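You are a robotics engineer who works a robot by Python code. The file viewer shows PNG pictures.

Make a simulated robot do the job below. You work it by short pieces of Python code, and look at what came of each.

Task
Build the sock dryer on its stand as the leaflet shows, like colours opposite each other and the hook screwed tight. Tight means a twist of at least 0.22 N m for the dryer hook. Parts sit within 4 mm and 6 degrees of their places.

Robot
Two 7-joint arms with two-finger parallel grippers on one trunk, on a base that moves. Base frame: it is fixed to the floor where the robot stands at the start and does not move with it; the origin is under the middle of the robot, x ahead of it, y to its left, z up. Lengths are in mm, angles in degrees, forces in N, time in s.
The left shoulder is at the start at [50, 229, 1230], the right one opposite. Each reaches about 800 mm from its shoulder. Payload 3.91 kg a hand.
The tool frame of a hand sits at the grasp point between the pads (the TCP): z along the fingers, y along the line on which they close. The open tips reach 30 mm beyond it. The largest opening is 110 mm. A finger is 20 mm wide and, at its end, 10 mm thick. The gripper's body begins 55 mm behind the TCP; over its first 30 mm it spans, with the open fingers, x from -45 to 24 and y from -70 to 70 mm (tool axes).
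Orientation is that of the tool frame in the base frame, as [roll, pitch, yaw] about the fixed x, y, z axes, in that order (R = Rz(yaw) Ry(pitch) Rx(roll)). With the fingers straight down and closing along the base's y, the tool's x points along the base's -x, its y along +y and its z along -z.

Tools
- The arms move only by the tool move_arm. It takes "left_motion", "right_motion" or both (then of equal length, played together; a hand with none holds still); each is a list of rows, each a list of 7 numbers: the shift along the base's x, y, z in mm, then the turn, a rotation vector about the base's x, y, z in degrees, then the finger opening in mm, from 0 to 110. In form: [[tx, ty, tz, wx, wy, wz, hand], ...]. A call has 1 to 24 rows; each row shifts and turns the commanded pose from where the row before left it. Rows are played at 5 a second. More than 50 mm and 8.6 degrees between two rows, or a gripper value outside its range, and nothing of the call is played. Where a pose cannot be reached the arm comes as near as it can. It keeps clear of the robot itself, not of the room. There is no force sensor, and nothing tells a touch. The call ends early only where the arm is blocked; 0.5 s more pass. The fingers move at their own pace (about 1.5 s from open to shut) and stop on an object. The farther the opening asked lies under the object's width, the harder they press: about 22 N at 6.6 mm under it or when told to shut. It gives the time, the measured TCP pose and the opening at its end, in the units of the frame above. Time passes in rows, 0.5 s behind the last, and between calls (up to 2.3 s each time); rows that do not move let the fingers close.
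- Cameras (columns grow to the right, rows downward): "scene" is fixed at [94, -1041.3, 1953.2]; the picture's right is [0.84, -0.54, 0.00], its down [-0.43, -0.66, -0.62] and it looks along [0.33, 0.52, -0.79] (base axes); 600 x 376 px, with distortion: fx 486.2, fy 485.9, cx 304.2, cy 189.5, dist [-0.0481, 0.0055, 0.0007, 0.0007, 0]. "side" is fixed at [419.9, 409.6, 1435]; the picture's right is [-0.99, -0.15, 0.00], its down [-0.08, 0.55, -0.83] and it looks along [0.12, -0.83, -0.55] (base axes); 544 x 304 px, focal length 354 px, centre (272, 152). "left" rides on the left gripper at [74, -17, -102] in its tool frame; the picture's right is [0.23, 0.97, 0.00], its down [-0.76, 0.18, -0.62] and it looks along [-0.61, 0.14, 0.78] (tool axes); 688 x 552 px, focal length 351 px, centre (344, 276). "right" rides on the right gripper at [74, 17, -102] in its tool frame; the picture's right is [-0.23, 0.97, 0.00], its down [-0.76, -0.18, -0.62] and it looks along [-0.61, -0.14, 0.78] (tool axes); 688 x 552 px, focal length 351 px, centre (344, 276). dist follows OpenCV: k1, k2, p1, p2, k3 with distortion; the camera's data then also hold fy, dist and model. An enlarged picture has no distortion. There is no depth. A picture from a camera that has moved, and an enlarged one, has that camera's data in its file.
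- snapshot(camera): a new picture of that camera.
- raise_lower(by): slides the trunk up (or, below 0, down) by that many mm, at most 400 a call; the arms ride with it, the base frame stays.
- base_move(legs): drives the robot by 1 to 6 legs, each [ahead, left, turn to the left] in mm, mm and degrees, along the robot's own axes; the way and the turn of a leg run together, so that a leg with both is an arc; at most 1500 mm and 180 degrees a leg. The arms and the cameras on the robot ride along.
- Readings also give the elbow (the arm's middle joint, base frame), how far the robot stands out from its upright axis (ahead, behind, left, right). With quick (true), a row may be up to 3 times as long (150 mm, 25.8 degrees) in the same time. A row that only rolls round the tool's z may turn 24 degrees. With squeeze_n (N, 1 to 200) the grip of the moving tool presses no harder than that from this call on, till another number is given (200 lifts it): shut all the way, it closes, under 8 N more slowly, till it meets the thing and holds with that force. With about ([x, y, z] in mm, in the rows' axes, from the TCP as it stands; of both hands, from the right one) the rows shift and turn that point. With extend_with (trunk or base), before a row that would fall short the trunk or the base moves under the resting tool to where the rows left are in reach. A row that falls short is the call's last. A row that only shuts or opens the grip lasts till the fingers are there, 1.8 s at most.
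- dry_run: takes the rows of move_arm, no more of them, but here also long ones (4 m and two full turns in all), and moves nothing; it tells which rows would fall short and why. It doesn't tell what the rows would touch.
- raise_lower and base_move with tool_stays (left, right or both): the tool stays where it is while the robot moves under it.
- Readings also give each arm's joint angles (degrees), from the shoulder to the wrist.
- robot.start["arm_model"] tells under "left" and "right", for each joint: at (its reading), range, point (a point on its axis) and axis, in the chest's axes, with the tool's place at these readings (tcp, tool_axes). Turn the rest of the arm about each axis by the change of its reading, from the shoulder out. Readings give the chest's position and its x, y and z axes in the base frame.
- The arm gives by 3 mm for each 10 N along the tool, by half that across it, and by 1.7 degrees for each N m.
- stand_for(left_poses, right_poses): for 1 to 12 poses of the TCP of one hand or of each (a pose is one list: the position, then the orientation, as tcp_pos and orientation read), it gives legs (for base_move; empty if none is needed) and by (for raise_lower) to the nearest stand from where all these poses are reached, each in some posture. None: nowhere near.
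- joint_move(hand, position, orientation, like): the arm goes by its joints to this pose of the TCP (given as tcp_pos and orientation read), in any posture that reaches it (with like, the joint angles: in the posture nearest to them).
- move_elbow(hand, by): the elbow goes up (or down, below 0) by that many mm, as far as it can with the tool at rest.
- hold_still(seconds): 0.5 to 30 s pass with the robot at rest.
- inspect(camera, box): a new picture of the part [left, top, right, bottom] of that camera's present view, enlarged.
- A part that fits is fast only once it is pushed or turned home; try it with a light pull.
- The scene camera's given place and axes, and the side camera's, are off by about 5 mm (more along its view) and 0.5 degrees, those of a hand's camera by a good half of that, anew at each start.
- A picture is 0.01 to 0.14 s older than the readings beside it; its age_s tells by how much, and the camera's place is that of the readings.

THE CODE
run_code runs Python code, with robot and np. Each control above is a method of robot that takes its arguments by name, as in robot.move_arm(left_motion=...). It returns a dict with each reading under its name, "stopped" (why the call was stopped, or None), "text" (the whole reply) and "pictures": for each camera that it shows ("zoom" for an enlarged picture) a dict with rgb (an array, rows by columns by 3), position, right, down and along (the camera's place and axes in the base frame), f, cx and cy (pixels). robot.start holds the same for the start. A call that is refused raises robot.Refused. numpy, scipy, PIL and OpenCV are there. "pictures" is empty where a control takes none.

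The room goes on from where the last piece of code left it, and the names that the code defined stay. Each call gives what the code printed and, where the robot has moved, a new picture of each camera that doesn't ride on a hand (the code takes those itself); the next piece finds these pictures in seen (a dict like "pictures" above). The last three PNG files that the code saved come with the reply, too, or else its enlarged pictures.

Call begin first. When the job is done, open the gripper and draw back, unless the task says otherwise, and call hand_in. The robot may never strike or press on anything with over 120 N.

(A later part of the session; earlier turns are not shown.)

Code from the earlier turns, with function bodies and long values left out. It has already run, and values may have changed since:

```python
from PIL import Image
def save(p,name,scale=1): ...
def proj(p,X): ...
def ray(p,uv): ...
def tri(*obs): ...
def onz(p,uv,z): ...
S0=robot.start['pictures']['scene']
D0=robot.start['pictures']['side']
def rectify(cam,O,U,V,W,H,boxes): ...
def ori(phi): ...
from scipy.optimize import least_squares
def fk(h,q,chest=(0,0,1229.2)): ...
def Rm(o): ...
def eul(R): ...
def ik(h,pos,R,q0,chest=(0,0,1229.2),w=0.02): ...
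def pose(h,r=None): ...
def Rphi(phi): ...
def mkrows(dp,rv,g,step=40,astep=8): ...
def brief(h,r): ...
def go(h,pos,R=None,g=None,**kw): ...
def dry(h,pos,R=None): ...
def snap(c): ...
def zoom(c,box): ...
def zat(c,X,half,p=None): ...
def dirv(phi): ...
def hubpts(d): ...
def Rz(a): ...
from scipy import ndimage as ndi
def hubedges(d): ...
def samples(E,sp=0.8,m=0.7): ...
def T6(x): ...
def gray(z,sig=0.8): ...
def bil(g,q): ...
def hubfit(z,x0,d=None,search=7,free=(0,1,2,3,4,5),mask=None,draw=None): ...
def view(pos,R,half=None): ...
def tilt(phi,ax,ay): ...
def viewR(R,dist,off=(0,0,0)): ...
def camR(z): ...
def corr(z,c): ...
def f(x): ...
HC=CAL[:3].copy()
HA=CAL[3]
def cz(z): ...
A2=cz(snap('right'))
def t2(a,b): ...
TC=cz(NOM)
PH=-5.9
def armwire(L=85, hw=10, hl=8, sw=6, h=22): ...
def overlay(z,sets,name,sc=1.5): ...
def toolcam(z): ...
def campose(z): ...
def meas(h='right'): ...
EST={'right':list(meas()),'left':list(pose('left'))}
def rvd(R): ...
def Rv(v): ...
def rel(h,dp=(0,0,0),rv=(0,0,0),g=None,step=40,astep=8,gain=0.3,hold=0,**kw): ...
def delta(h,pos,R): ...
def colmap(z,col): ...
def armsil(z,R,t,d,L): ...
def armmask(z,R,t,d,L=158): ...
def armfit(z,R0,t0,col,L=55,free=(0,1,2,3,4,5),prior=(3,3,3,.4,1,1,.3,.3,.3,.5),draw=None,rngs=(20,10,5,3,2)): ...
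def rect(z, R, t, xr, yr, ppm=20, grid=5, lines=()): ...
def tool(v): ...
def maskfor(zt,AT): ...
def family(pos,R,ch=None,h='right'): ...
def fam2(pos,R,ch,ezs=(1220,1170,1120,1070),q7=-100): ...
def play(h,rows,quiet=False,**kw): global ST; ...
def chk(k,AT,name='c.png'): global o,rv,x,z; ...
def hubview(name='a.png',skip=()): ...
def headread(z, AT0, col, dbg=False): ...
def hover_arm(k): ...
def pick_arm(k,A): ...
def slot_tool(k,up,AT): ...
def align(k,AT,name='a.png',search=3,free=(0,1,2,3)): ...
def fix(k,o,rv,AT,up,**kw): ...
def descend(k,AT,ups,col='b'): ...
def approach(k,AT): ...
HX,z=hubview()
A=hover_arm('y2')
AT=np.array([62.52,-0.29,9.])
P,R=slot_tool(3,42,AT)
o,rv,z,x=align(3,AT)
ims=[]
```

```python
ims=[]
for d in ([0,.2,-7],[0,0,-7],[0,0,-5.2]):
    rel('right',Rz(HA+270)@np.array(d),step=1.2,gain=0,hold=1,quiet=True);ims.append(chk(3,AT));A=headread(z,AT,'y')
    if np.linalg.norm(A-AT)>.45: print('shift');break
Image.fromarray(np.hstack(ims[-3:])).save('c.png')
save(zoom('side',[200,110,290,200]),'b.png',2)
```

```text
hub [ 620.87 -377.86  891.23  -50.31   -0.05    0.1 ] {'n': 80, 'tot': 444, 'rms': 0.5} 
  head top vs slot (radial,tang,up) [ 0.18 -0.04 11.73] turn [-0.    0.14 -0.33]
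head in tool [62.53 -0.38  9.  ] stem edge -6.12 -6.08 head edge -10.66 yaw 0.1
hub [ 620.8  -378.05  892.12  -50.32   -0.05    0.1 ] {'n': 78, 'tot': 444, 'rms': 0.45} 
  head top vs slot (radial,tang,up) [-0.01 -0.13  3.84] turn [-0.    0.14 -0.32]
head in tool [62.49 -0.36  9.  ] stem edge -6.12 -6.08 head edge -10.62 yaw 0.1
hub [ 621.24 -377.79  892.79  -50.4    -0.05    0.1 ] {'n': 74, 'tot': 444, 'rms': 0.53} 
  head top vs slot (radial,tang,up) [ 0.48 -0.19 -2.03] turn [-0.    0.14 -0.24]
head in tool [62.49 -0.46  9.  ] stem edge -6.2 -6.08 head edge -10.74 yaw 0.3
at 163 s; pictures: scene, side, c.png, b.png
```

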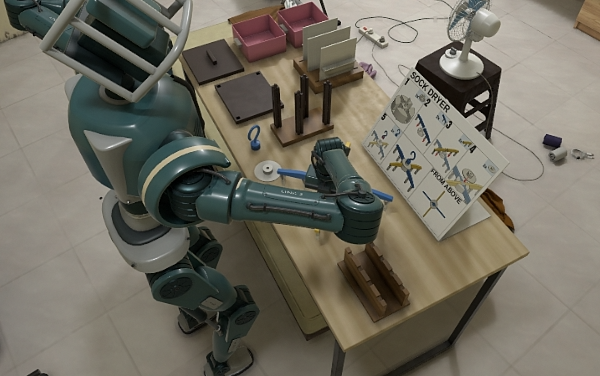

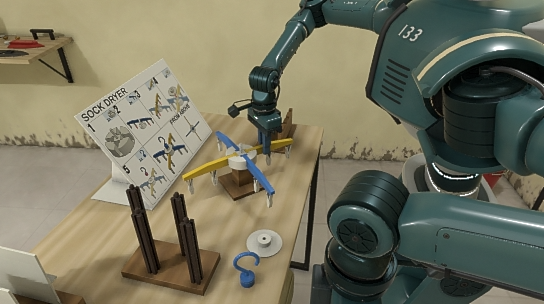

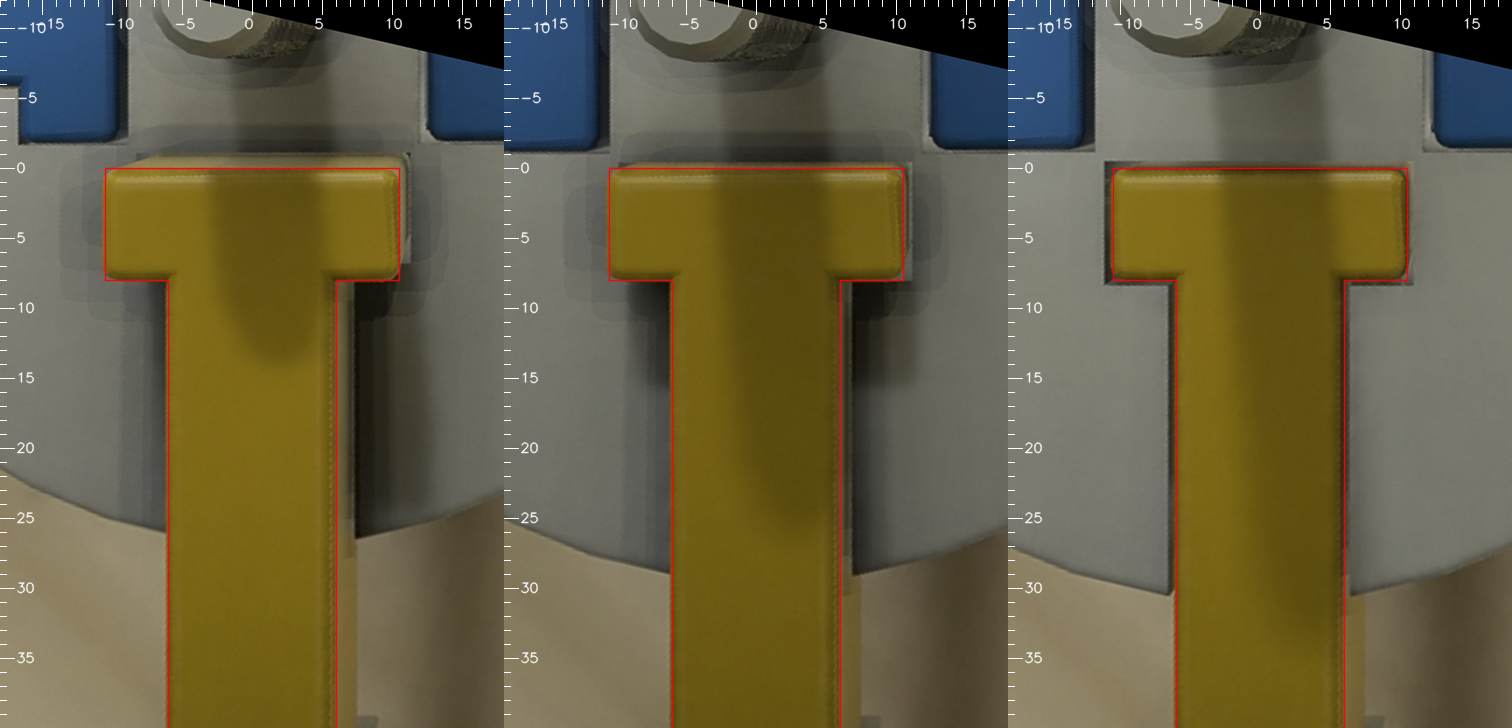

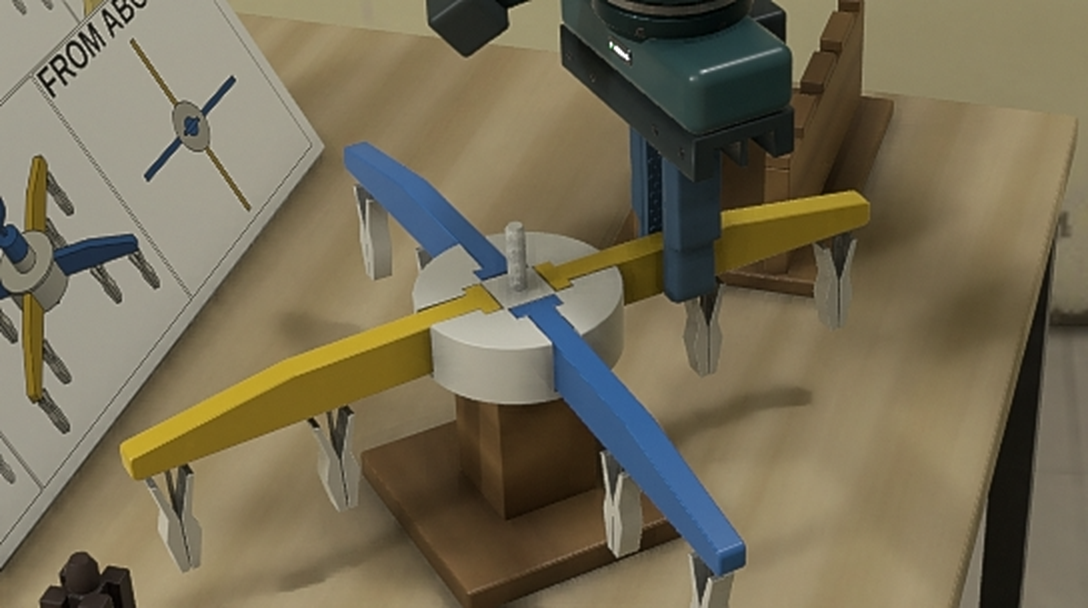

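```python
rel('right',(0,0,-.5),gain=0,quiet=True)
rel('right',g=34,gain=0,hold=2)
rel('right',(0,0,60),step=15,gain=0.3)
go('right',HC+dirv(HA+270)*15+[0,0,95],Rphi(HA+270),g=80)
HX1,zh1=hubview()
go('right',HC+dirv(-50)*-25+[0,0,85],Rphi(-50),g=80)
HX2,zh2=hubview('b.png')
save(zoom('side',[215,130,265,175]),'c.png',2)
```

```text
right t 164.7 pos [564.6, -424.0, 899.9] ori [179.9, 0.3, 39.3] grip 34.1 q [86.0, 44.2, -113.0, 110.5, -102.4, 67.4, 29.9] elb [451.1, -670.4, 1210.6]  
   est [ 563.47 -425.37  899.25] [-179.97   -0.03   39.36] meas-cmd [0.2  0.7  0.76] [-0.29  0.13 -0.04]
right t 165.9 pos [563.6, -425.3, 959.7] ori [179.9, 0.2, 39.3] grip 34.1 q [92.2, 47.0, -109.0, 114.9, -96.1, 73.9, 29.1] elb [442.1, -682.9, 1237.7]  
   est [ 563.41 -425.34  959.47] [179.97   0.03  39.35] meas-cmd [-0.22  0.12  0.71] [-0.27  0.04 -0.05]
right t 167.1 pos [610.1, -385.8, 989.8] ori [179.9, 0.3, 39.4] grip 79.6 q [94.8, 37.4, -105.9, 104.0, -89.4, 76.8, 26.4] elb [474.3, -643.8, 1248.8]  
   est [ 609.65 -387.3   988.37] [179.97   0.08  39.27] meas-cmd [-0.18  0.25  1.66] [-0.25  0.14  0.19]
hub [ 621.98 -377.76  892.04  -50.88    0.26   -0.16] {'n': 423, 'tot': 444, 'rms': 0.21}
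right t 169.9 pos [606.0, -356.4, 977.1] ori [-179.8, 0.2, 130.1] grip 79.6 q [92.0, 32.7, -105.2, 102.5, -91.5, 76.1, -60.4] elb [485.2, -623.8, 1239.6]  
   est [ 605.44 -358.24  977.77] [-179.95    0.07  130.02] meas-cmd [ 0.59  1.69 -0.32] [-0.29 -0.01  0.08]
hub [ 620.9  -378.07  893.37  -50.17    0.15   -0.08] {'n': 425, 'tot': 444, 'rms': 0.19}
at 170 s; pictures: scene, side, a.png, b.png, c.png
```

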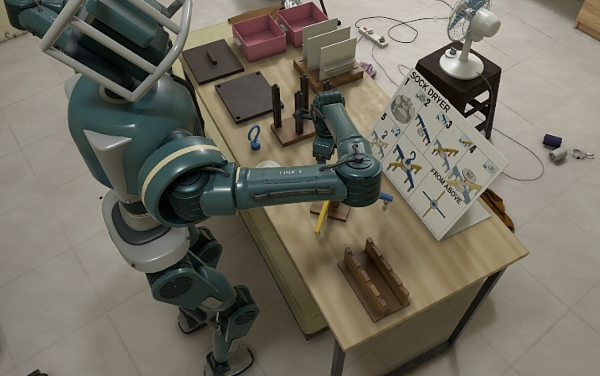

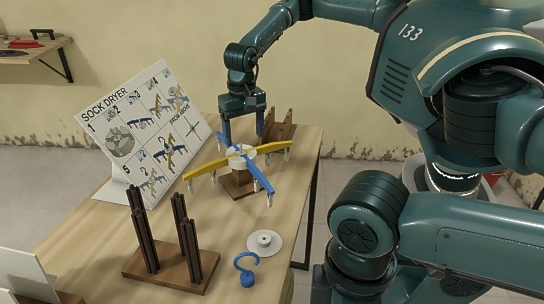

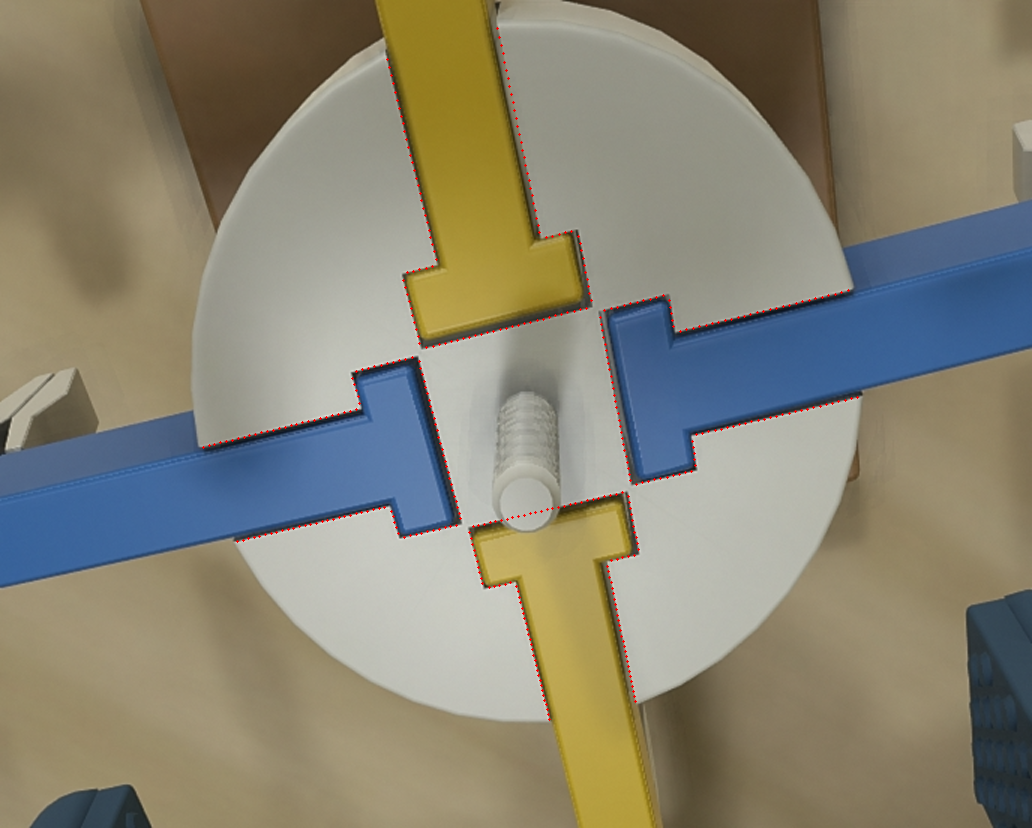

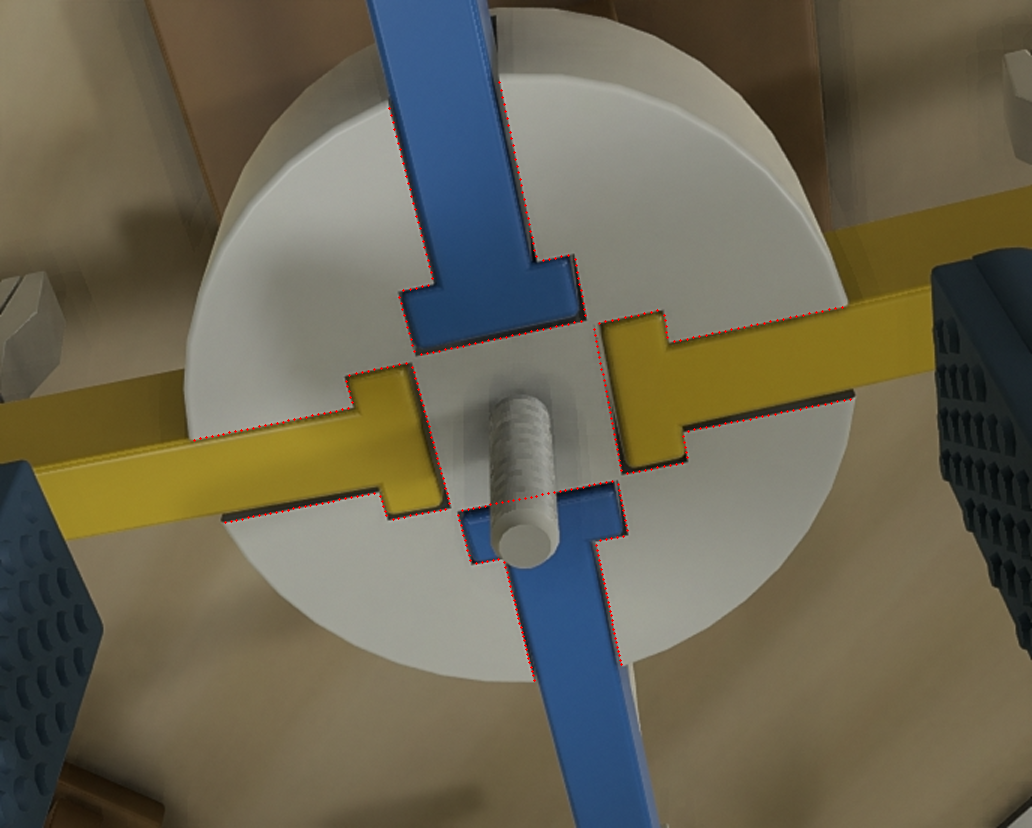

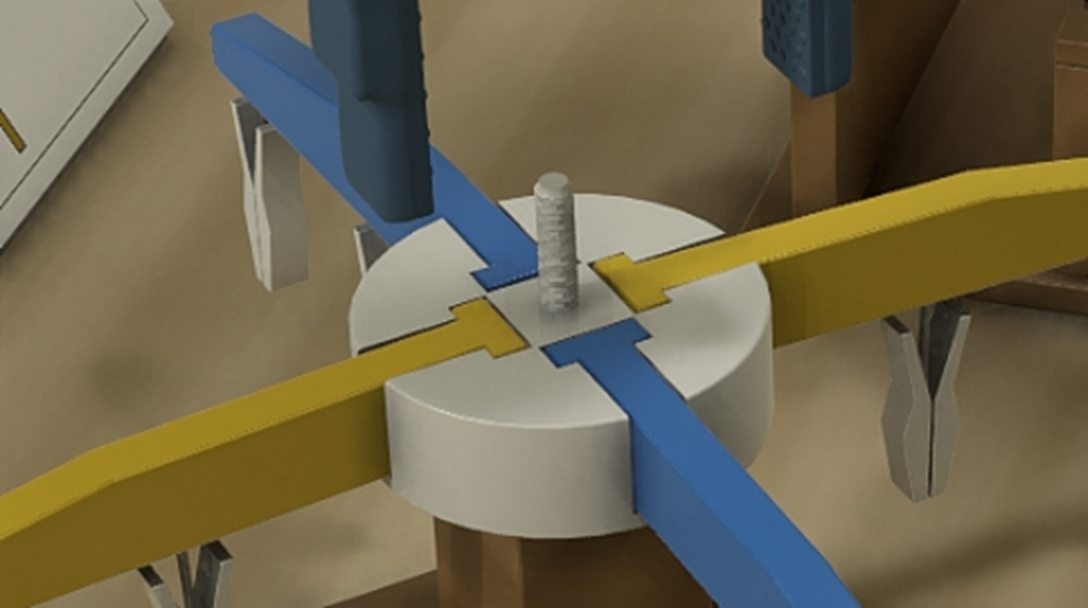

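```python
def axis_h(z,uv,c):
    o_,d=ray(z,uv);s_=np.dot(c[:2]-o_[:2],d[:2])/np.dot(d[:2],d[:2]);P=o_+s_*d;return P-c[:3]
print('stud top',axis_h(zh1,np.array((526,503))/1.5,HX1),axis_h(zh2,np.array((525,546))/1.5,HX2))
print('stud dia',(560-492)/1.5/zh2['f']*np.dot(HX2[:3]+[0,0,27]-zh2['position'],zh2['along']))
for a,b in [((275.5,85),(182,218)),((302,75),(134,187)),((328,80),(177,193))]: print('post',tri((S0,a),(D0,b)))
print('hook top',tri((S0,(255,125)),(D0,(247,253))))
HX=(HX1+HX2)/2;HX[4:]=0;HC=HX[:3].copy();print(HX)
rel('right',(0,0,30))
go('right',(500,-200,1000),Rphi(0),g=80)
B1=cz(snap('right'));save(B1,'a.png',2)
```

```text
stud top [ 0.04 -0.09 29.85] [ 0.  0. 30.]
stud dia 7.793726399831061
post (array([647.26, -24.58, 988.63]), [1.18, 1.18])
post (array([ 734.04,  -52.87, 1019.09]), [10.61, 10.61])
post (array([ 733.97, -117.62,  991.63]), [48.25, 48.25])
hook top (array([545.3 , -49.52, 889.33]), [9.02, 9.02])
[ 621.44 -377.91  892.7   -50.52    0.      0.  ]
right t 170.5 pos [607.0, -359.1, 1007.7] ori [-179.9, 0.2, 129.9] grip 79.6 q [95.3, 33.7, -103.0, 103.7, -88.1, 79.5, -60.7] elb [482.8, -626.5, 1250.8]  
   est [ 605.72 -358.59 1007.8 ] [-179.92    0.09  129.98] meas-cmd [ 0.94 -1.17  0.11] [-0.11  0.01 -0.15]
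right t 172.5 pos [499.3, -198.6, 1002.2] ori [-179.7, -0.1, -179.9] grip 79.6 q [92.6, 7.6, -100.0, 106.5, -90.1, 80.2, -81.7] elb [523.1, -491.7, 1244.8]  
   est [ 499.8  -199.48 1000.38] [-179.93   -0.04 -179.94] meas-cmd [-0.66  1.74  1.26] [-0.23  0.14  0.19]
at 172 s; pictures: scene, side, a.png
```

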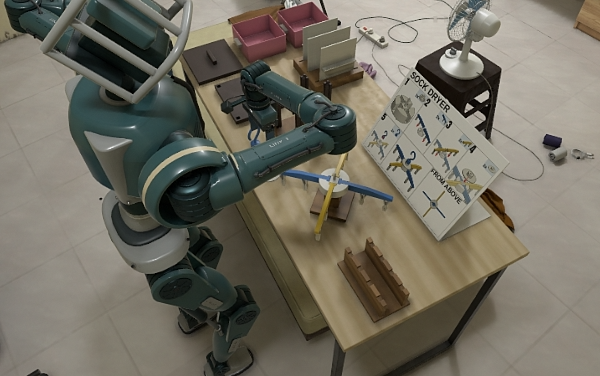

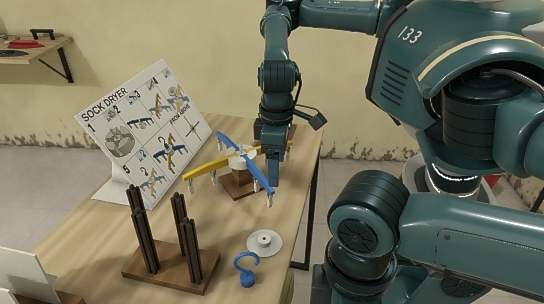

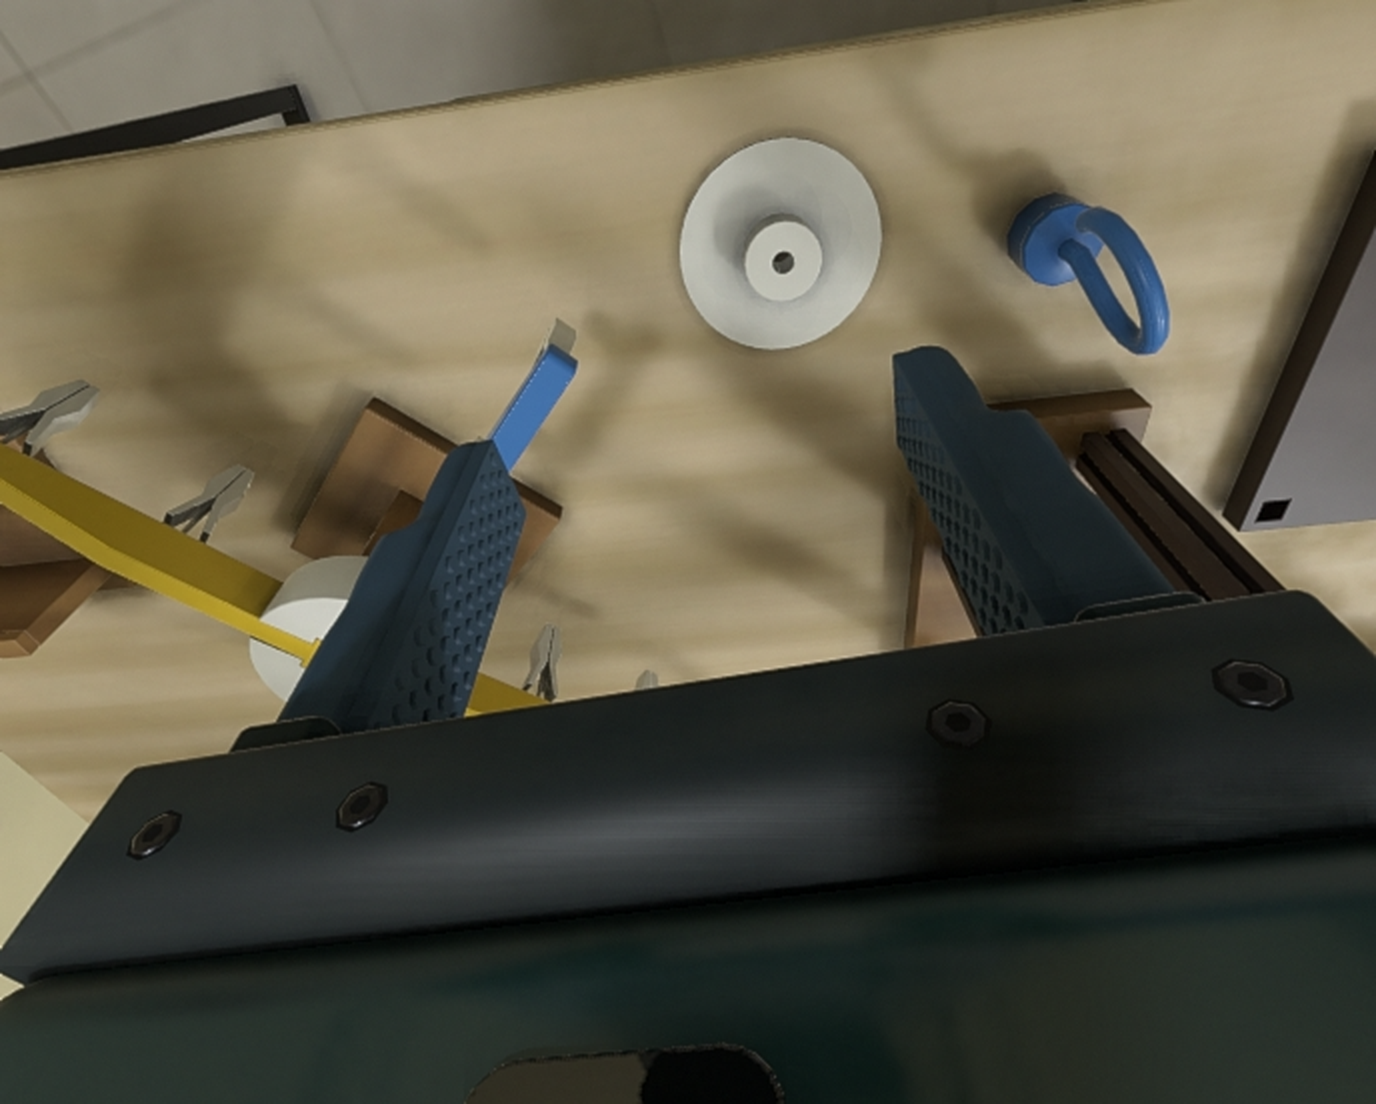

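```python
CAP=np.array([522,-165,808.]);HOOK=np.array([535,-60,840.])
c1=cz(zat('right',CAP,70));h1=cz(zat('right',HOOK,70))
r=robot.base_move(legs=[[0,90,0]]);ST=r;brief('right',r);print(r['robot x, y, heading']);EST['right']=list(meas());EST['left']=list(pose('left'))
go('right',(515,-150,970),Rphi(-90),g=80)
B2=cz(snap('right'));save(B2,'c.png',1.5)
c2=cz(zat('right',CAP,80))
go('right',(520,-170,970),Rphi(90-360+180+0),g=80) if False else None
Image.fromarray(np.hstack([c1['rgb'],c2['rgb']])).save('a.png')
save(h1,'b.png')
```

```text
right t 174.1 pos [500.6, -109.0, 1001.5] ori [-180.0, -0.2, 180.0] grip 79.6 q [92.6, 7.7, -100.0, 106.5, -90.0, 80.2, -81.7] elb [524.4, -399.8, 1245.8]  
[164.2, -149.9, -0.3]
right t 176.9 pos [514.0, -149.3, 970.6] ori [-179.9, -0.1, 89.7] grip 79.6 q [88.5, 15.1, -102.1, 109.3, -95.5, 78.8, 4.9] elb [518.1, -444.3, 1221.8]  
   est [ 514.88 -149.6   970.11] [-179.98   -0.     89.94] meas-cmd [-0.41  1.33  0.36] [ 0.    0.06 -0.18]
at 177 s; pictures: scene, side, c.png, a.png, b.png
```

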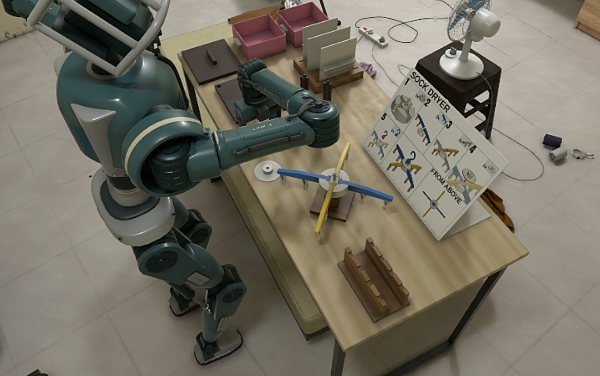

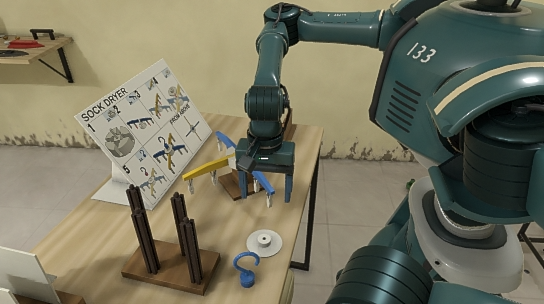

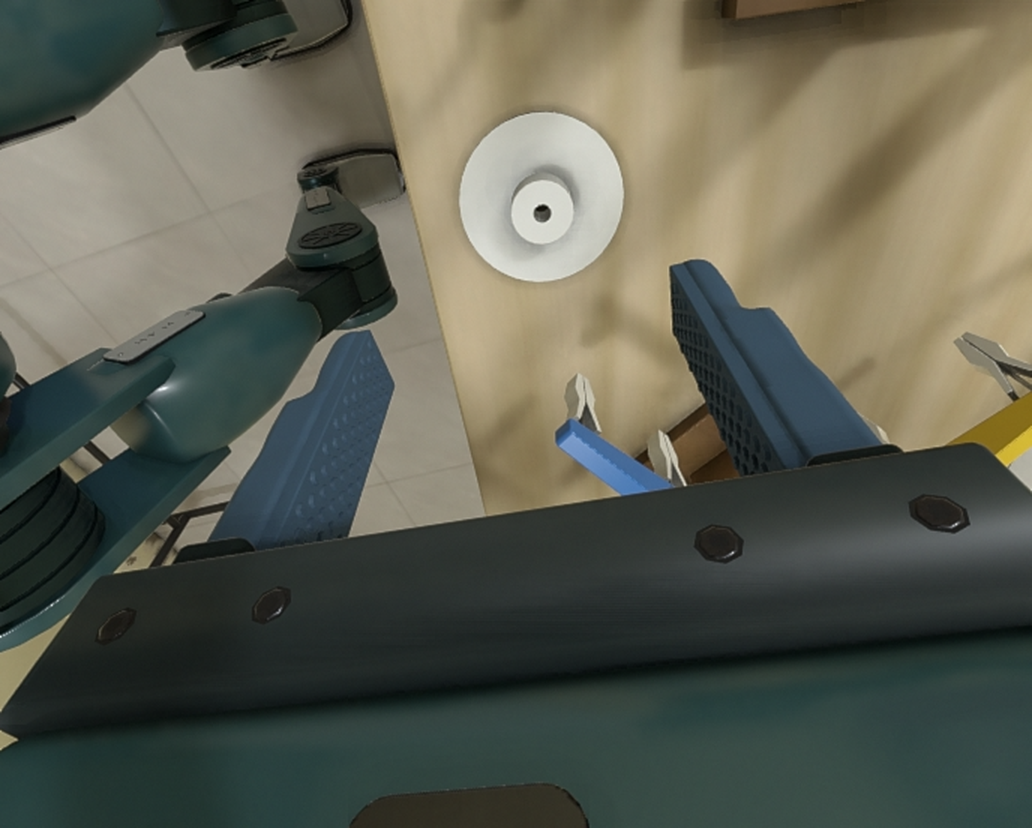

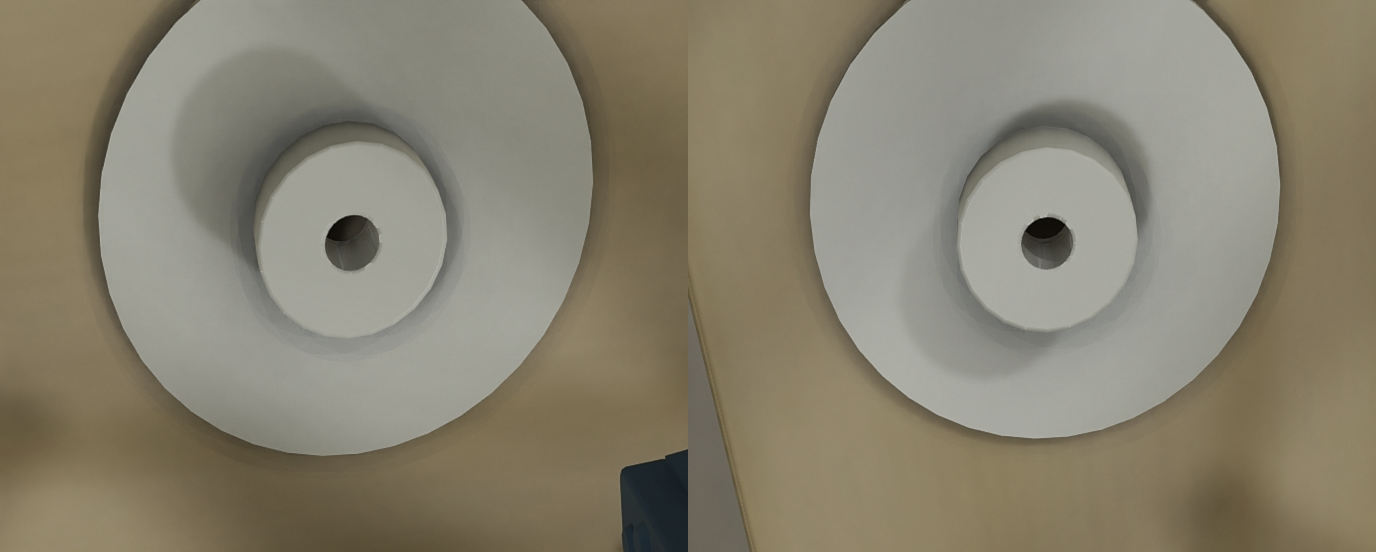

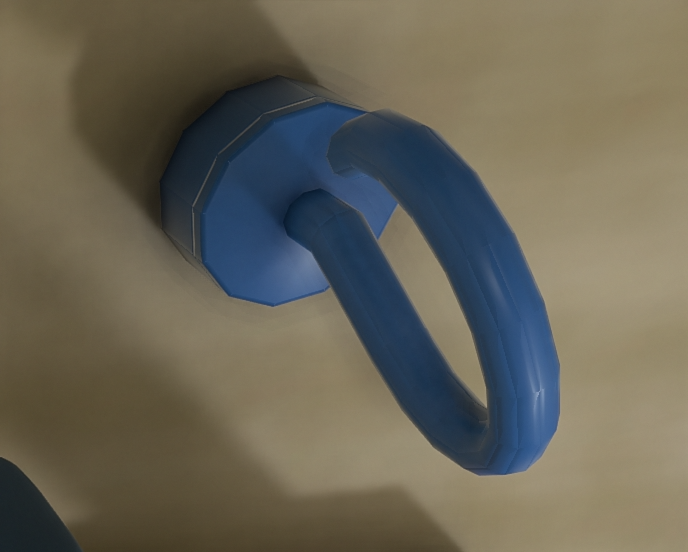

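```python
CT,e=tri((c1,(351.5,242.5)),(c2,(359,242.5)));print(CT,e)
def circ(z,pts,zz):
    P=np.array([onz(z,p,zz)[:2] for p in pts]);A=np.c_[2*P,np.ones(len(P))];s=np.linalg.lstsq(A,(P**2).sum(1),rcond=None)[0]
    return s[:2],np.sqrt(s[2]+s[0]**2+s[1]**2)
print('boss',circ(c1,[(256,243),(447,228),(350,338),(356,141)],CT[2]),circ(c2,[(270,240),(449,232),(358,331),(360,147)],CT[2]))
print('hole',circ(c1,[(324,243),(379,240),(350,271),(353,214)],CT[2]))
for zz in (786,790,794,798):
    print(zz,circ(c1,[(98,215),(593,180),(325,456),(200,0),(525,0)],zz),circ(c2,[(122,195),(592,185),(350,439),(220,0),(503,0)],zz))
print('stand base',tri((B1,(374/2,398/2)),(A2,(1201/2,85/2))))
save(zoom('side',[225,220,290,295]),'a.png',2)
```

```text
[ 522.75 -165.17  793.75] [0.62, 0.62]
boss (array([ 522.32, -164.84]), np.float64(16.124885526104787)) (array([ 523.29, -165.61]), np.float64(16.010367631683398))
hole (array([ 522.3 , -164.79]), np.float64(4.6558097034497745))
786 (array([ 520.47, -165.01]), np.float64(42.47056020454501)) (array([ 523.32, -163.82]), np.float64(42.55944848496397))
790 (array([ 519.3 , -165.24]), np.float64(41.92725921324423)) (array([ 523.41, -162.59]), np.float64(41.95618429651952))
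794 (array([ 518.13, -165.47]), np.float64(41.383958221940155)) (array([ 523.51, -161.36]), np.float64(41.35292010807606))
798 (array([ 516.95, -165.71]), np.float64(40.840657230633866)) (array([ 523.6 , -160.13]), np.float64(40.74965591963356))
stand base (array([ 545.33, -368.4 ,  782.45]), [0.05, 0.05])
at 177 s; pictures: a.png
```

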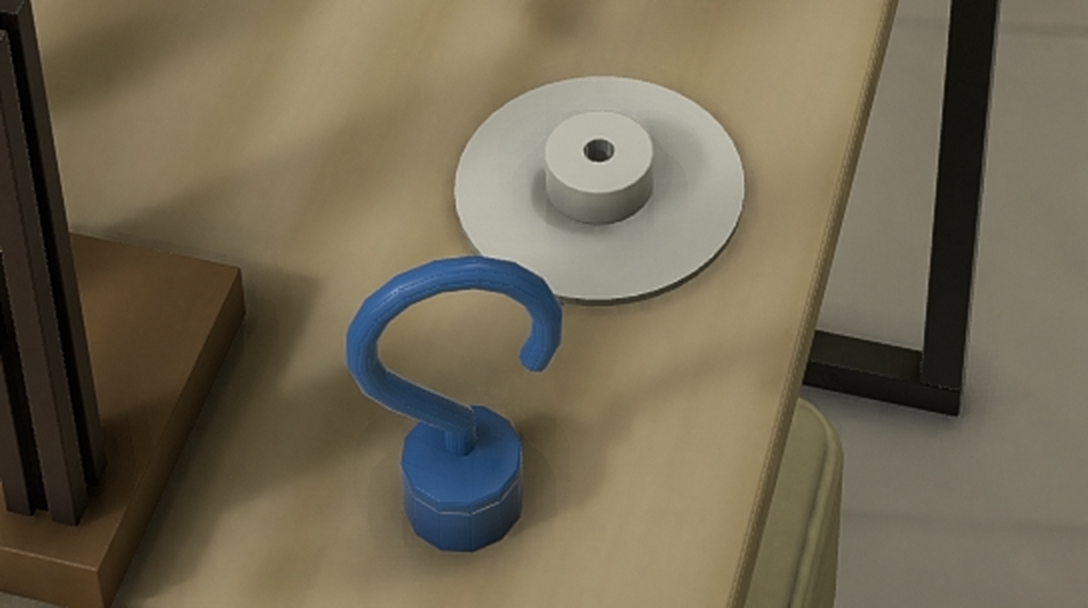

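```python
def circfit(z,R,t,r,sign=1,angs=None,rngs=(3,1,.5),freer=True,g=None):
    # circle in plane z=0 of (R,t); sign=+1: brighter inside
    g=gray(z) if g is None else g;H,W=g.shape;c=np.zeros(2);a=np.radians(np.arange(0,360,3.) if angs is None else angs);n=np.c_[np.cos(a),np.sin(a)]
    for rng in rngs:
        ts=np.arange(-rng,rng,.03);P=c+n[:,None]*(r+ts)[None,:,None]
        q=proj(z,np.c_[P.reshape(-1,2),np.zeros(P.size//2)]@R.T+t).reshape(len(a),len(ts),2)
        v=bil(g,q);d=-ndi.gaussian_filter1d(v,3,axis=1,order=1);d=np.abs(d) if sign==0 else d*sign
        i=d.argmax(1);m=(q[...,0].min(1)>1)&(q[...,0].max(1)<W-2)&(q[...,1].min(1)>1)&(q[...,1].max(1)<H-2)&(i>1)&(i<len(ts)-2)
        pts=P[np.arange(len(a)),i][m]
        s=least_squares(lambda x:np.linalg.norm(pts-x[:2],axis=1)-(x[2] if freer else r),[c[0],c[1],r],loss='soft_l1',f_scale=.1)
        c=s.x[:2];r=s.x[2] if freer else r
    return t+R@np.r_[c,0],round(float(r),2),int(m.sum()),round(float(np.median(np.abs(s.fun))),3)
def ring(r,zz=0,n=48): 
    P=[np.array([r*np.cos(a),r*np.sin(a),zz]) for a in np.linspace(0,2*np.pi,n+1)];return list(zip(P[:-1],P[1:]))
def white(z): 
    a=ndi.gaussian_filter(z['rgb'].astype(float),(.7,.7,0));return a[...,2]/(a.sum(2)+30)*600
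go('right',(CT[0],CT[1],930),Rphi(-58),g=56)
go('right',(CT[0],CT[1],865),Rphi(-58),g=56,step=15)
c3=cz(zat('right',CT,130))
for c in (c1,c2,c3): print('hole',circfit(c,np.eye(3),CT,4.6,-1,rngs=(2,1,.5)),'disc',circfit(c,np.eye(3),CT-[0,0,14],43.3,1,g=white(c)))
overlay(c3,[(ring(16)+ring(4.6)+ring(43.3,-14),np.eye(3),CT,(255,0,0))],'a.png')
save(zoom('side',[200,130,320,300]),'b.png',2)
```

```text
right t 178.3 pos [523.8, -165.0, 929.6] ori [-179.9, 0.1, 122.2] grip 55.8 q [86.1, 16.8, -107.3, 107.5, -99.4, 73.8, -29.8] elb [516.9, -451.6, 1206.3]  
   est [ 522.96 -165.28  929.85] [-179.96    0.02  122.07] meas-cmd [ 0.7  -0.39 -0.48] [-0.14  0.08  0.24]
right t 179.8 pos [524.6, -162.5, 866.3] ori [-179.9, 0.1, 122.1] grip 55.8 q [79.3, 14.5, -111.7, 101.3, -105.9, 68.8, -30.4] elb [512.1, -440.4, 1171.6]  
   est [ 523.22 -164.44  865.13] [-179.96    0.03  122.02] meas-cmd [1.57 2.44 0.44] [-0.16  0.05  0.08]
hole (array([ 522.32, -164.76,  793.75]), 4.57, 120, 0.012) disc (array([ 522.24, -164.79,  779.75]), 43.24, 94, 0.018)
hole (array([ 523.12, -165.71,  793.75]), 4.59, 120, 0.02) disc (array([ 523.15, -165.68,  779.75]), 43.44, 97, 0.035)
hole (array([ 522.92, -165.26,  793.75]), 4.57, 120, 0.049) disc (array([ 522.88, -165.22,  779.75]), 43.39, 113, 0.039)
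at 180 s; pictures: scene, side, a.png, b.png
```

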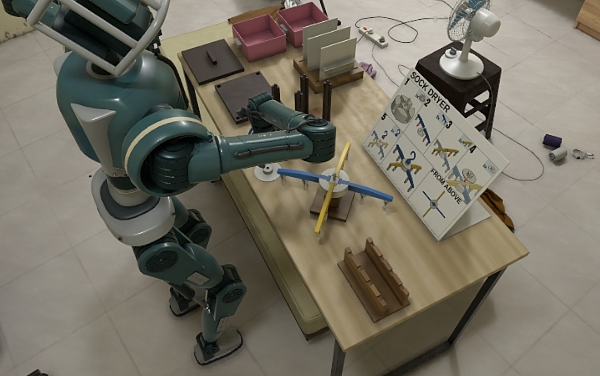

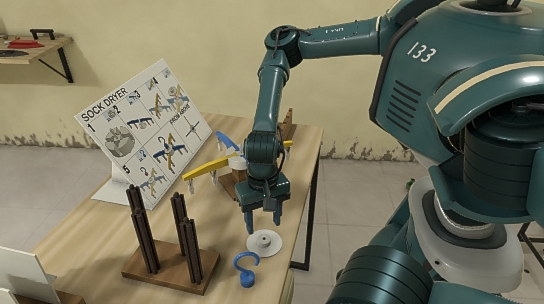

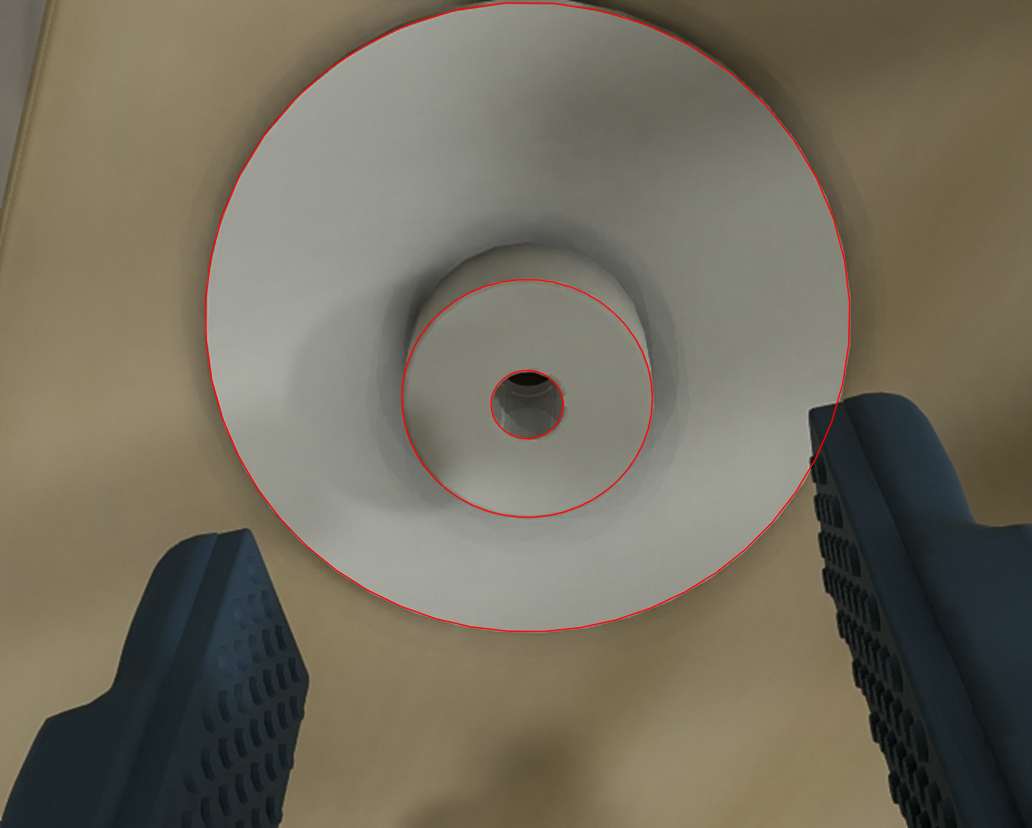

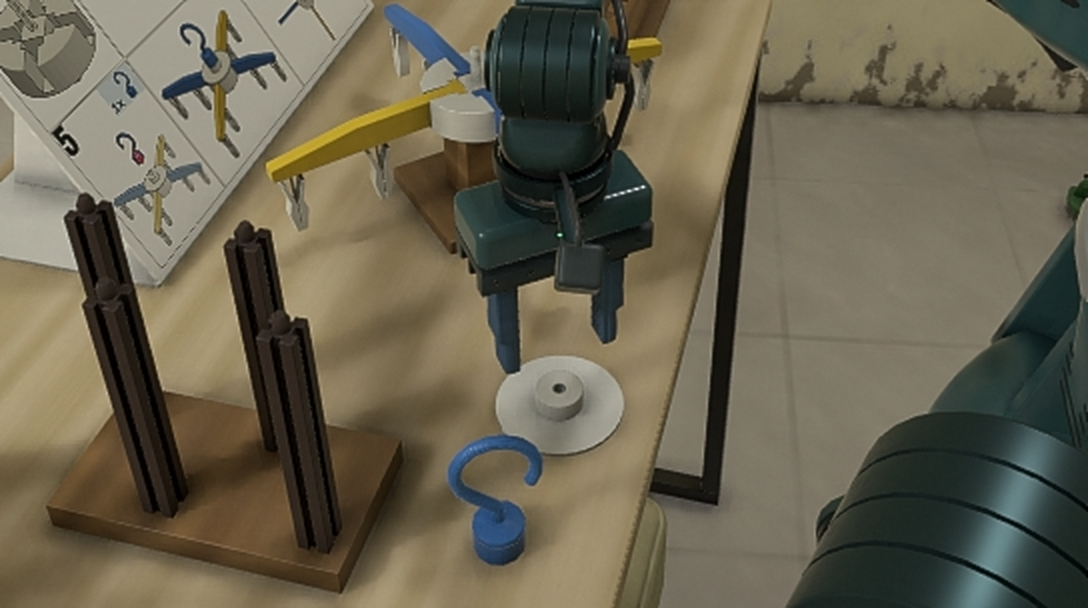

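```python
RT=np.diag([-1.,1,-1])
def cap_in_tool(z,C0,angs=None):
    zt=toolcam(z);C=np.array(C0,float)
    for i in range(3):
        D,r,n,e=circfit(zt,RT,C+[0,0,14],43.35,1,g=white(zt),rngs=(4,1,.5),angs=angs)
        cam=TC['position'];D=cam+(D-cam)*43.35/r;C=D-[0,0,14]
    Hh=circfit(zt,RT,C,4.57,-1,rngs=(1.5,.7,.4))
    print('cap top in tool by disc',C,n,e,'by hole',Hh);return C,Hh[0]
C,_=cap_in_tool(c3,[0,0,71])
d=tool([C[0],C[1],0]);d[2]=-40;rel('right',d,step=8,gain=.2)
z=cz(zat('right',CT,190));C,_=cap_in_tool(z,[0,0,31])
d=tool([C[0],C[1],C[2]-18.3]);rel('right',d,g=50,step=4,gain=.2)
z=cz(zat('right',CT,200));C,_=cap_in_tool(z,[0,0,18.3])
overlay(toolcam(z),[(ring(16)+ring(4.6)+ring(43.3,-14),RT,C,(255,0,0))],'a.png')
save(zoom('side',[225,180,310,290]),'b.png',2)
```

```text
cap top in tool by disc [-1.06 -1.93 70.7 ] 114 0.043 by hole (array([-1.16, -1.97, 70.7 ]), 4.57, 120, 0.045)
right t 181.4 pos [522.4, -166.8, 825.5] ori [-179.8, 0.1, 122.1] grip 55.8 q [75.1, 13.6, -114.2, 97.3, -109.5, 65.6, -31.2] elb [508.1, -434.2, 1146.0]  
   est [ 522.21 -166.36  825.17] [-179.93    0.04  122.04] meas-cmd [ 0.27 -0.01  0.19] [-0.13  0.11  0.06]
cap top in tool by disc [ 0.39  0.82 30.87] 113 0.045 by hole (array([ 0.43,  0.67, 30.87]), 4.45, 120, 0.069)
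right t 182.5 pos [521.8, -165.0, 813.0] ori [-179.9, 0.1, 122.1] grip 49.5 q [74.3, 12.5, -115.7, 95.3, -109.9, 63.8, -31.2] elb [506.8, -430.6, 1142.9]  
   est [ 522.58 -165.47  812.76] [-179.92    0.06  122.04] meas-cmd [-0.55  0.68  0.8 ] [-0.08 -0.    0.03]
cap top in tool by disc [-0.3  -0.07 18.63] 116 0.046 by hole (array([-0.25, -0.2 , 18.63]), 4.43, 120, 0.069)
at 183 s; pictures: scene, side, a.png, b.png
```

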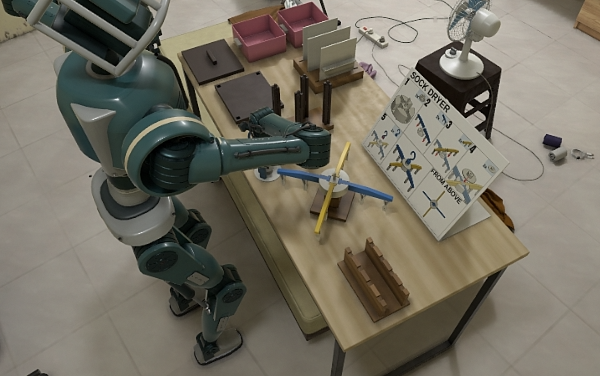

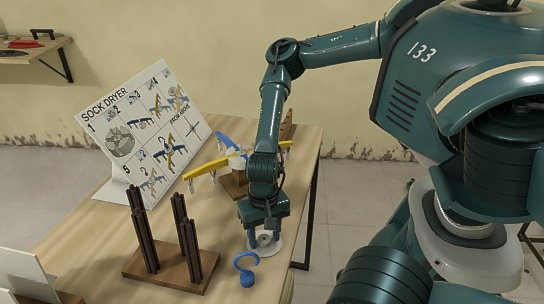

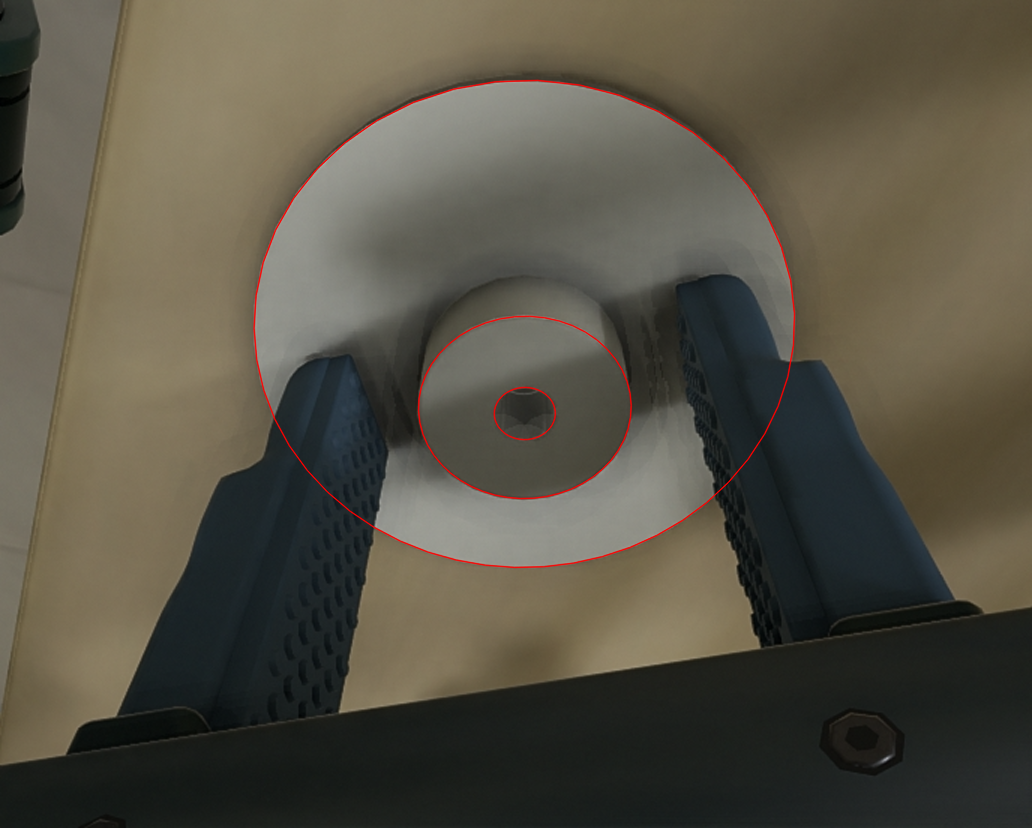

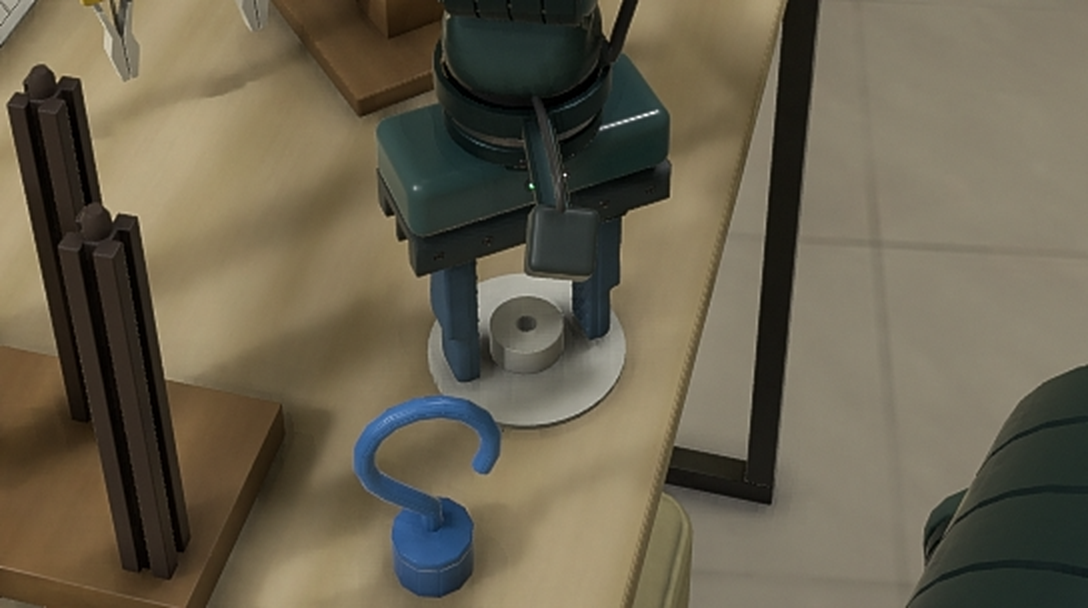

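```python
rel('right',(0,0,-.6),gain=.1,quiet=True)
rel('right',g=0,gain=.1)
rel('right',(0,0,30),step=6)
z=cz(zat('right',CT+[0,0,30],200));C,Ch=cap_in_tool(z,[0,0,18.3])
overlay(toolcam(z),[(ring(16)+ring(4.6)+ring(43.3,-14),RT,C,(255,0,0))],'a.png')
save(zoom('side',[225,180,310,290]),'b.png',2)
```

```text
right t 183.6 pos [521.6, -165.0, 812.5] ori [180.0, 0.1, 122.1] grip 29.5 q [74.3, 12.6, -115.7, 95.4, -110.1, 63.7, -31.2] elb [506.7, -429.5, 1140.1]  
   est [ 522.5  -165.35  812.26] [-179.93    0.07  122.05] meas-cmd [-0.42  0.64  0.23] [-0.04 -0.08  0.04]
right t 184.9 pos [522.7, -167.0, 842.5] ori [179.9, 0.0, 122.0] grip 29.5 q [77.4, 14.0, -114.0, 99.4, -108.1, 66.2, -30.4] elb [512.4, -435.5, 1160.1]  
   est [ 522.58 -165.61  842.3 ] [-179.97    0.06  122.04] meas-cmd [ 0.28 -0.87  0.11] [ 0.12 -0.12 -0.02]
cap top in tool by disc [-0.42 -0.25 17.34] 114 0.101 by hole (array([-0.41, -0.35, 17.34]), 4.18, 118, 0.139)
at 185 s; pictures: scene, side, a.png, b.png
```

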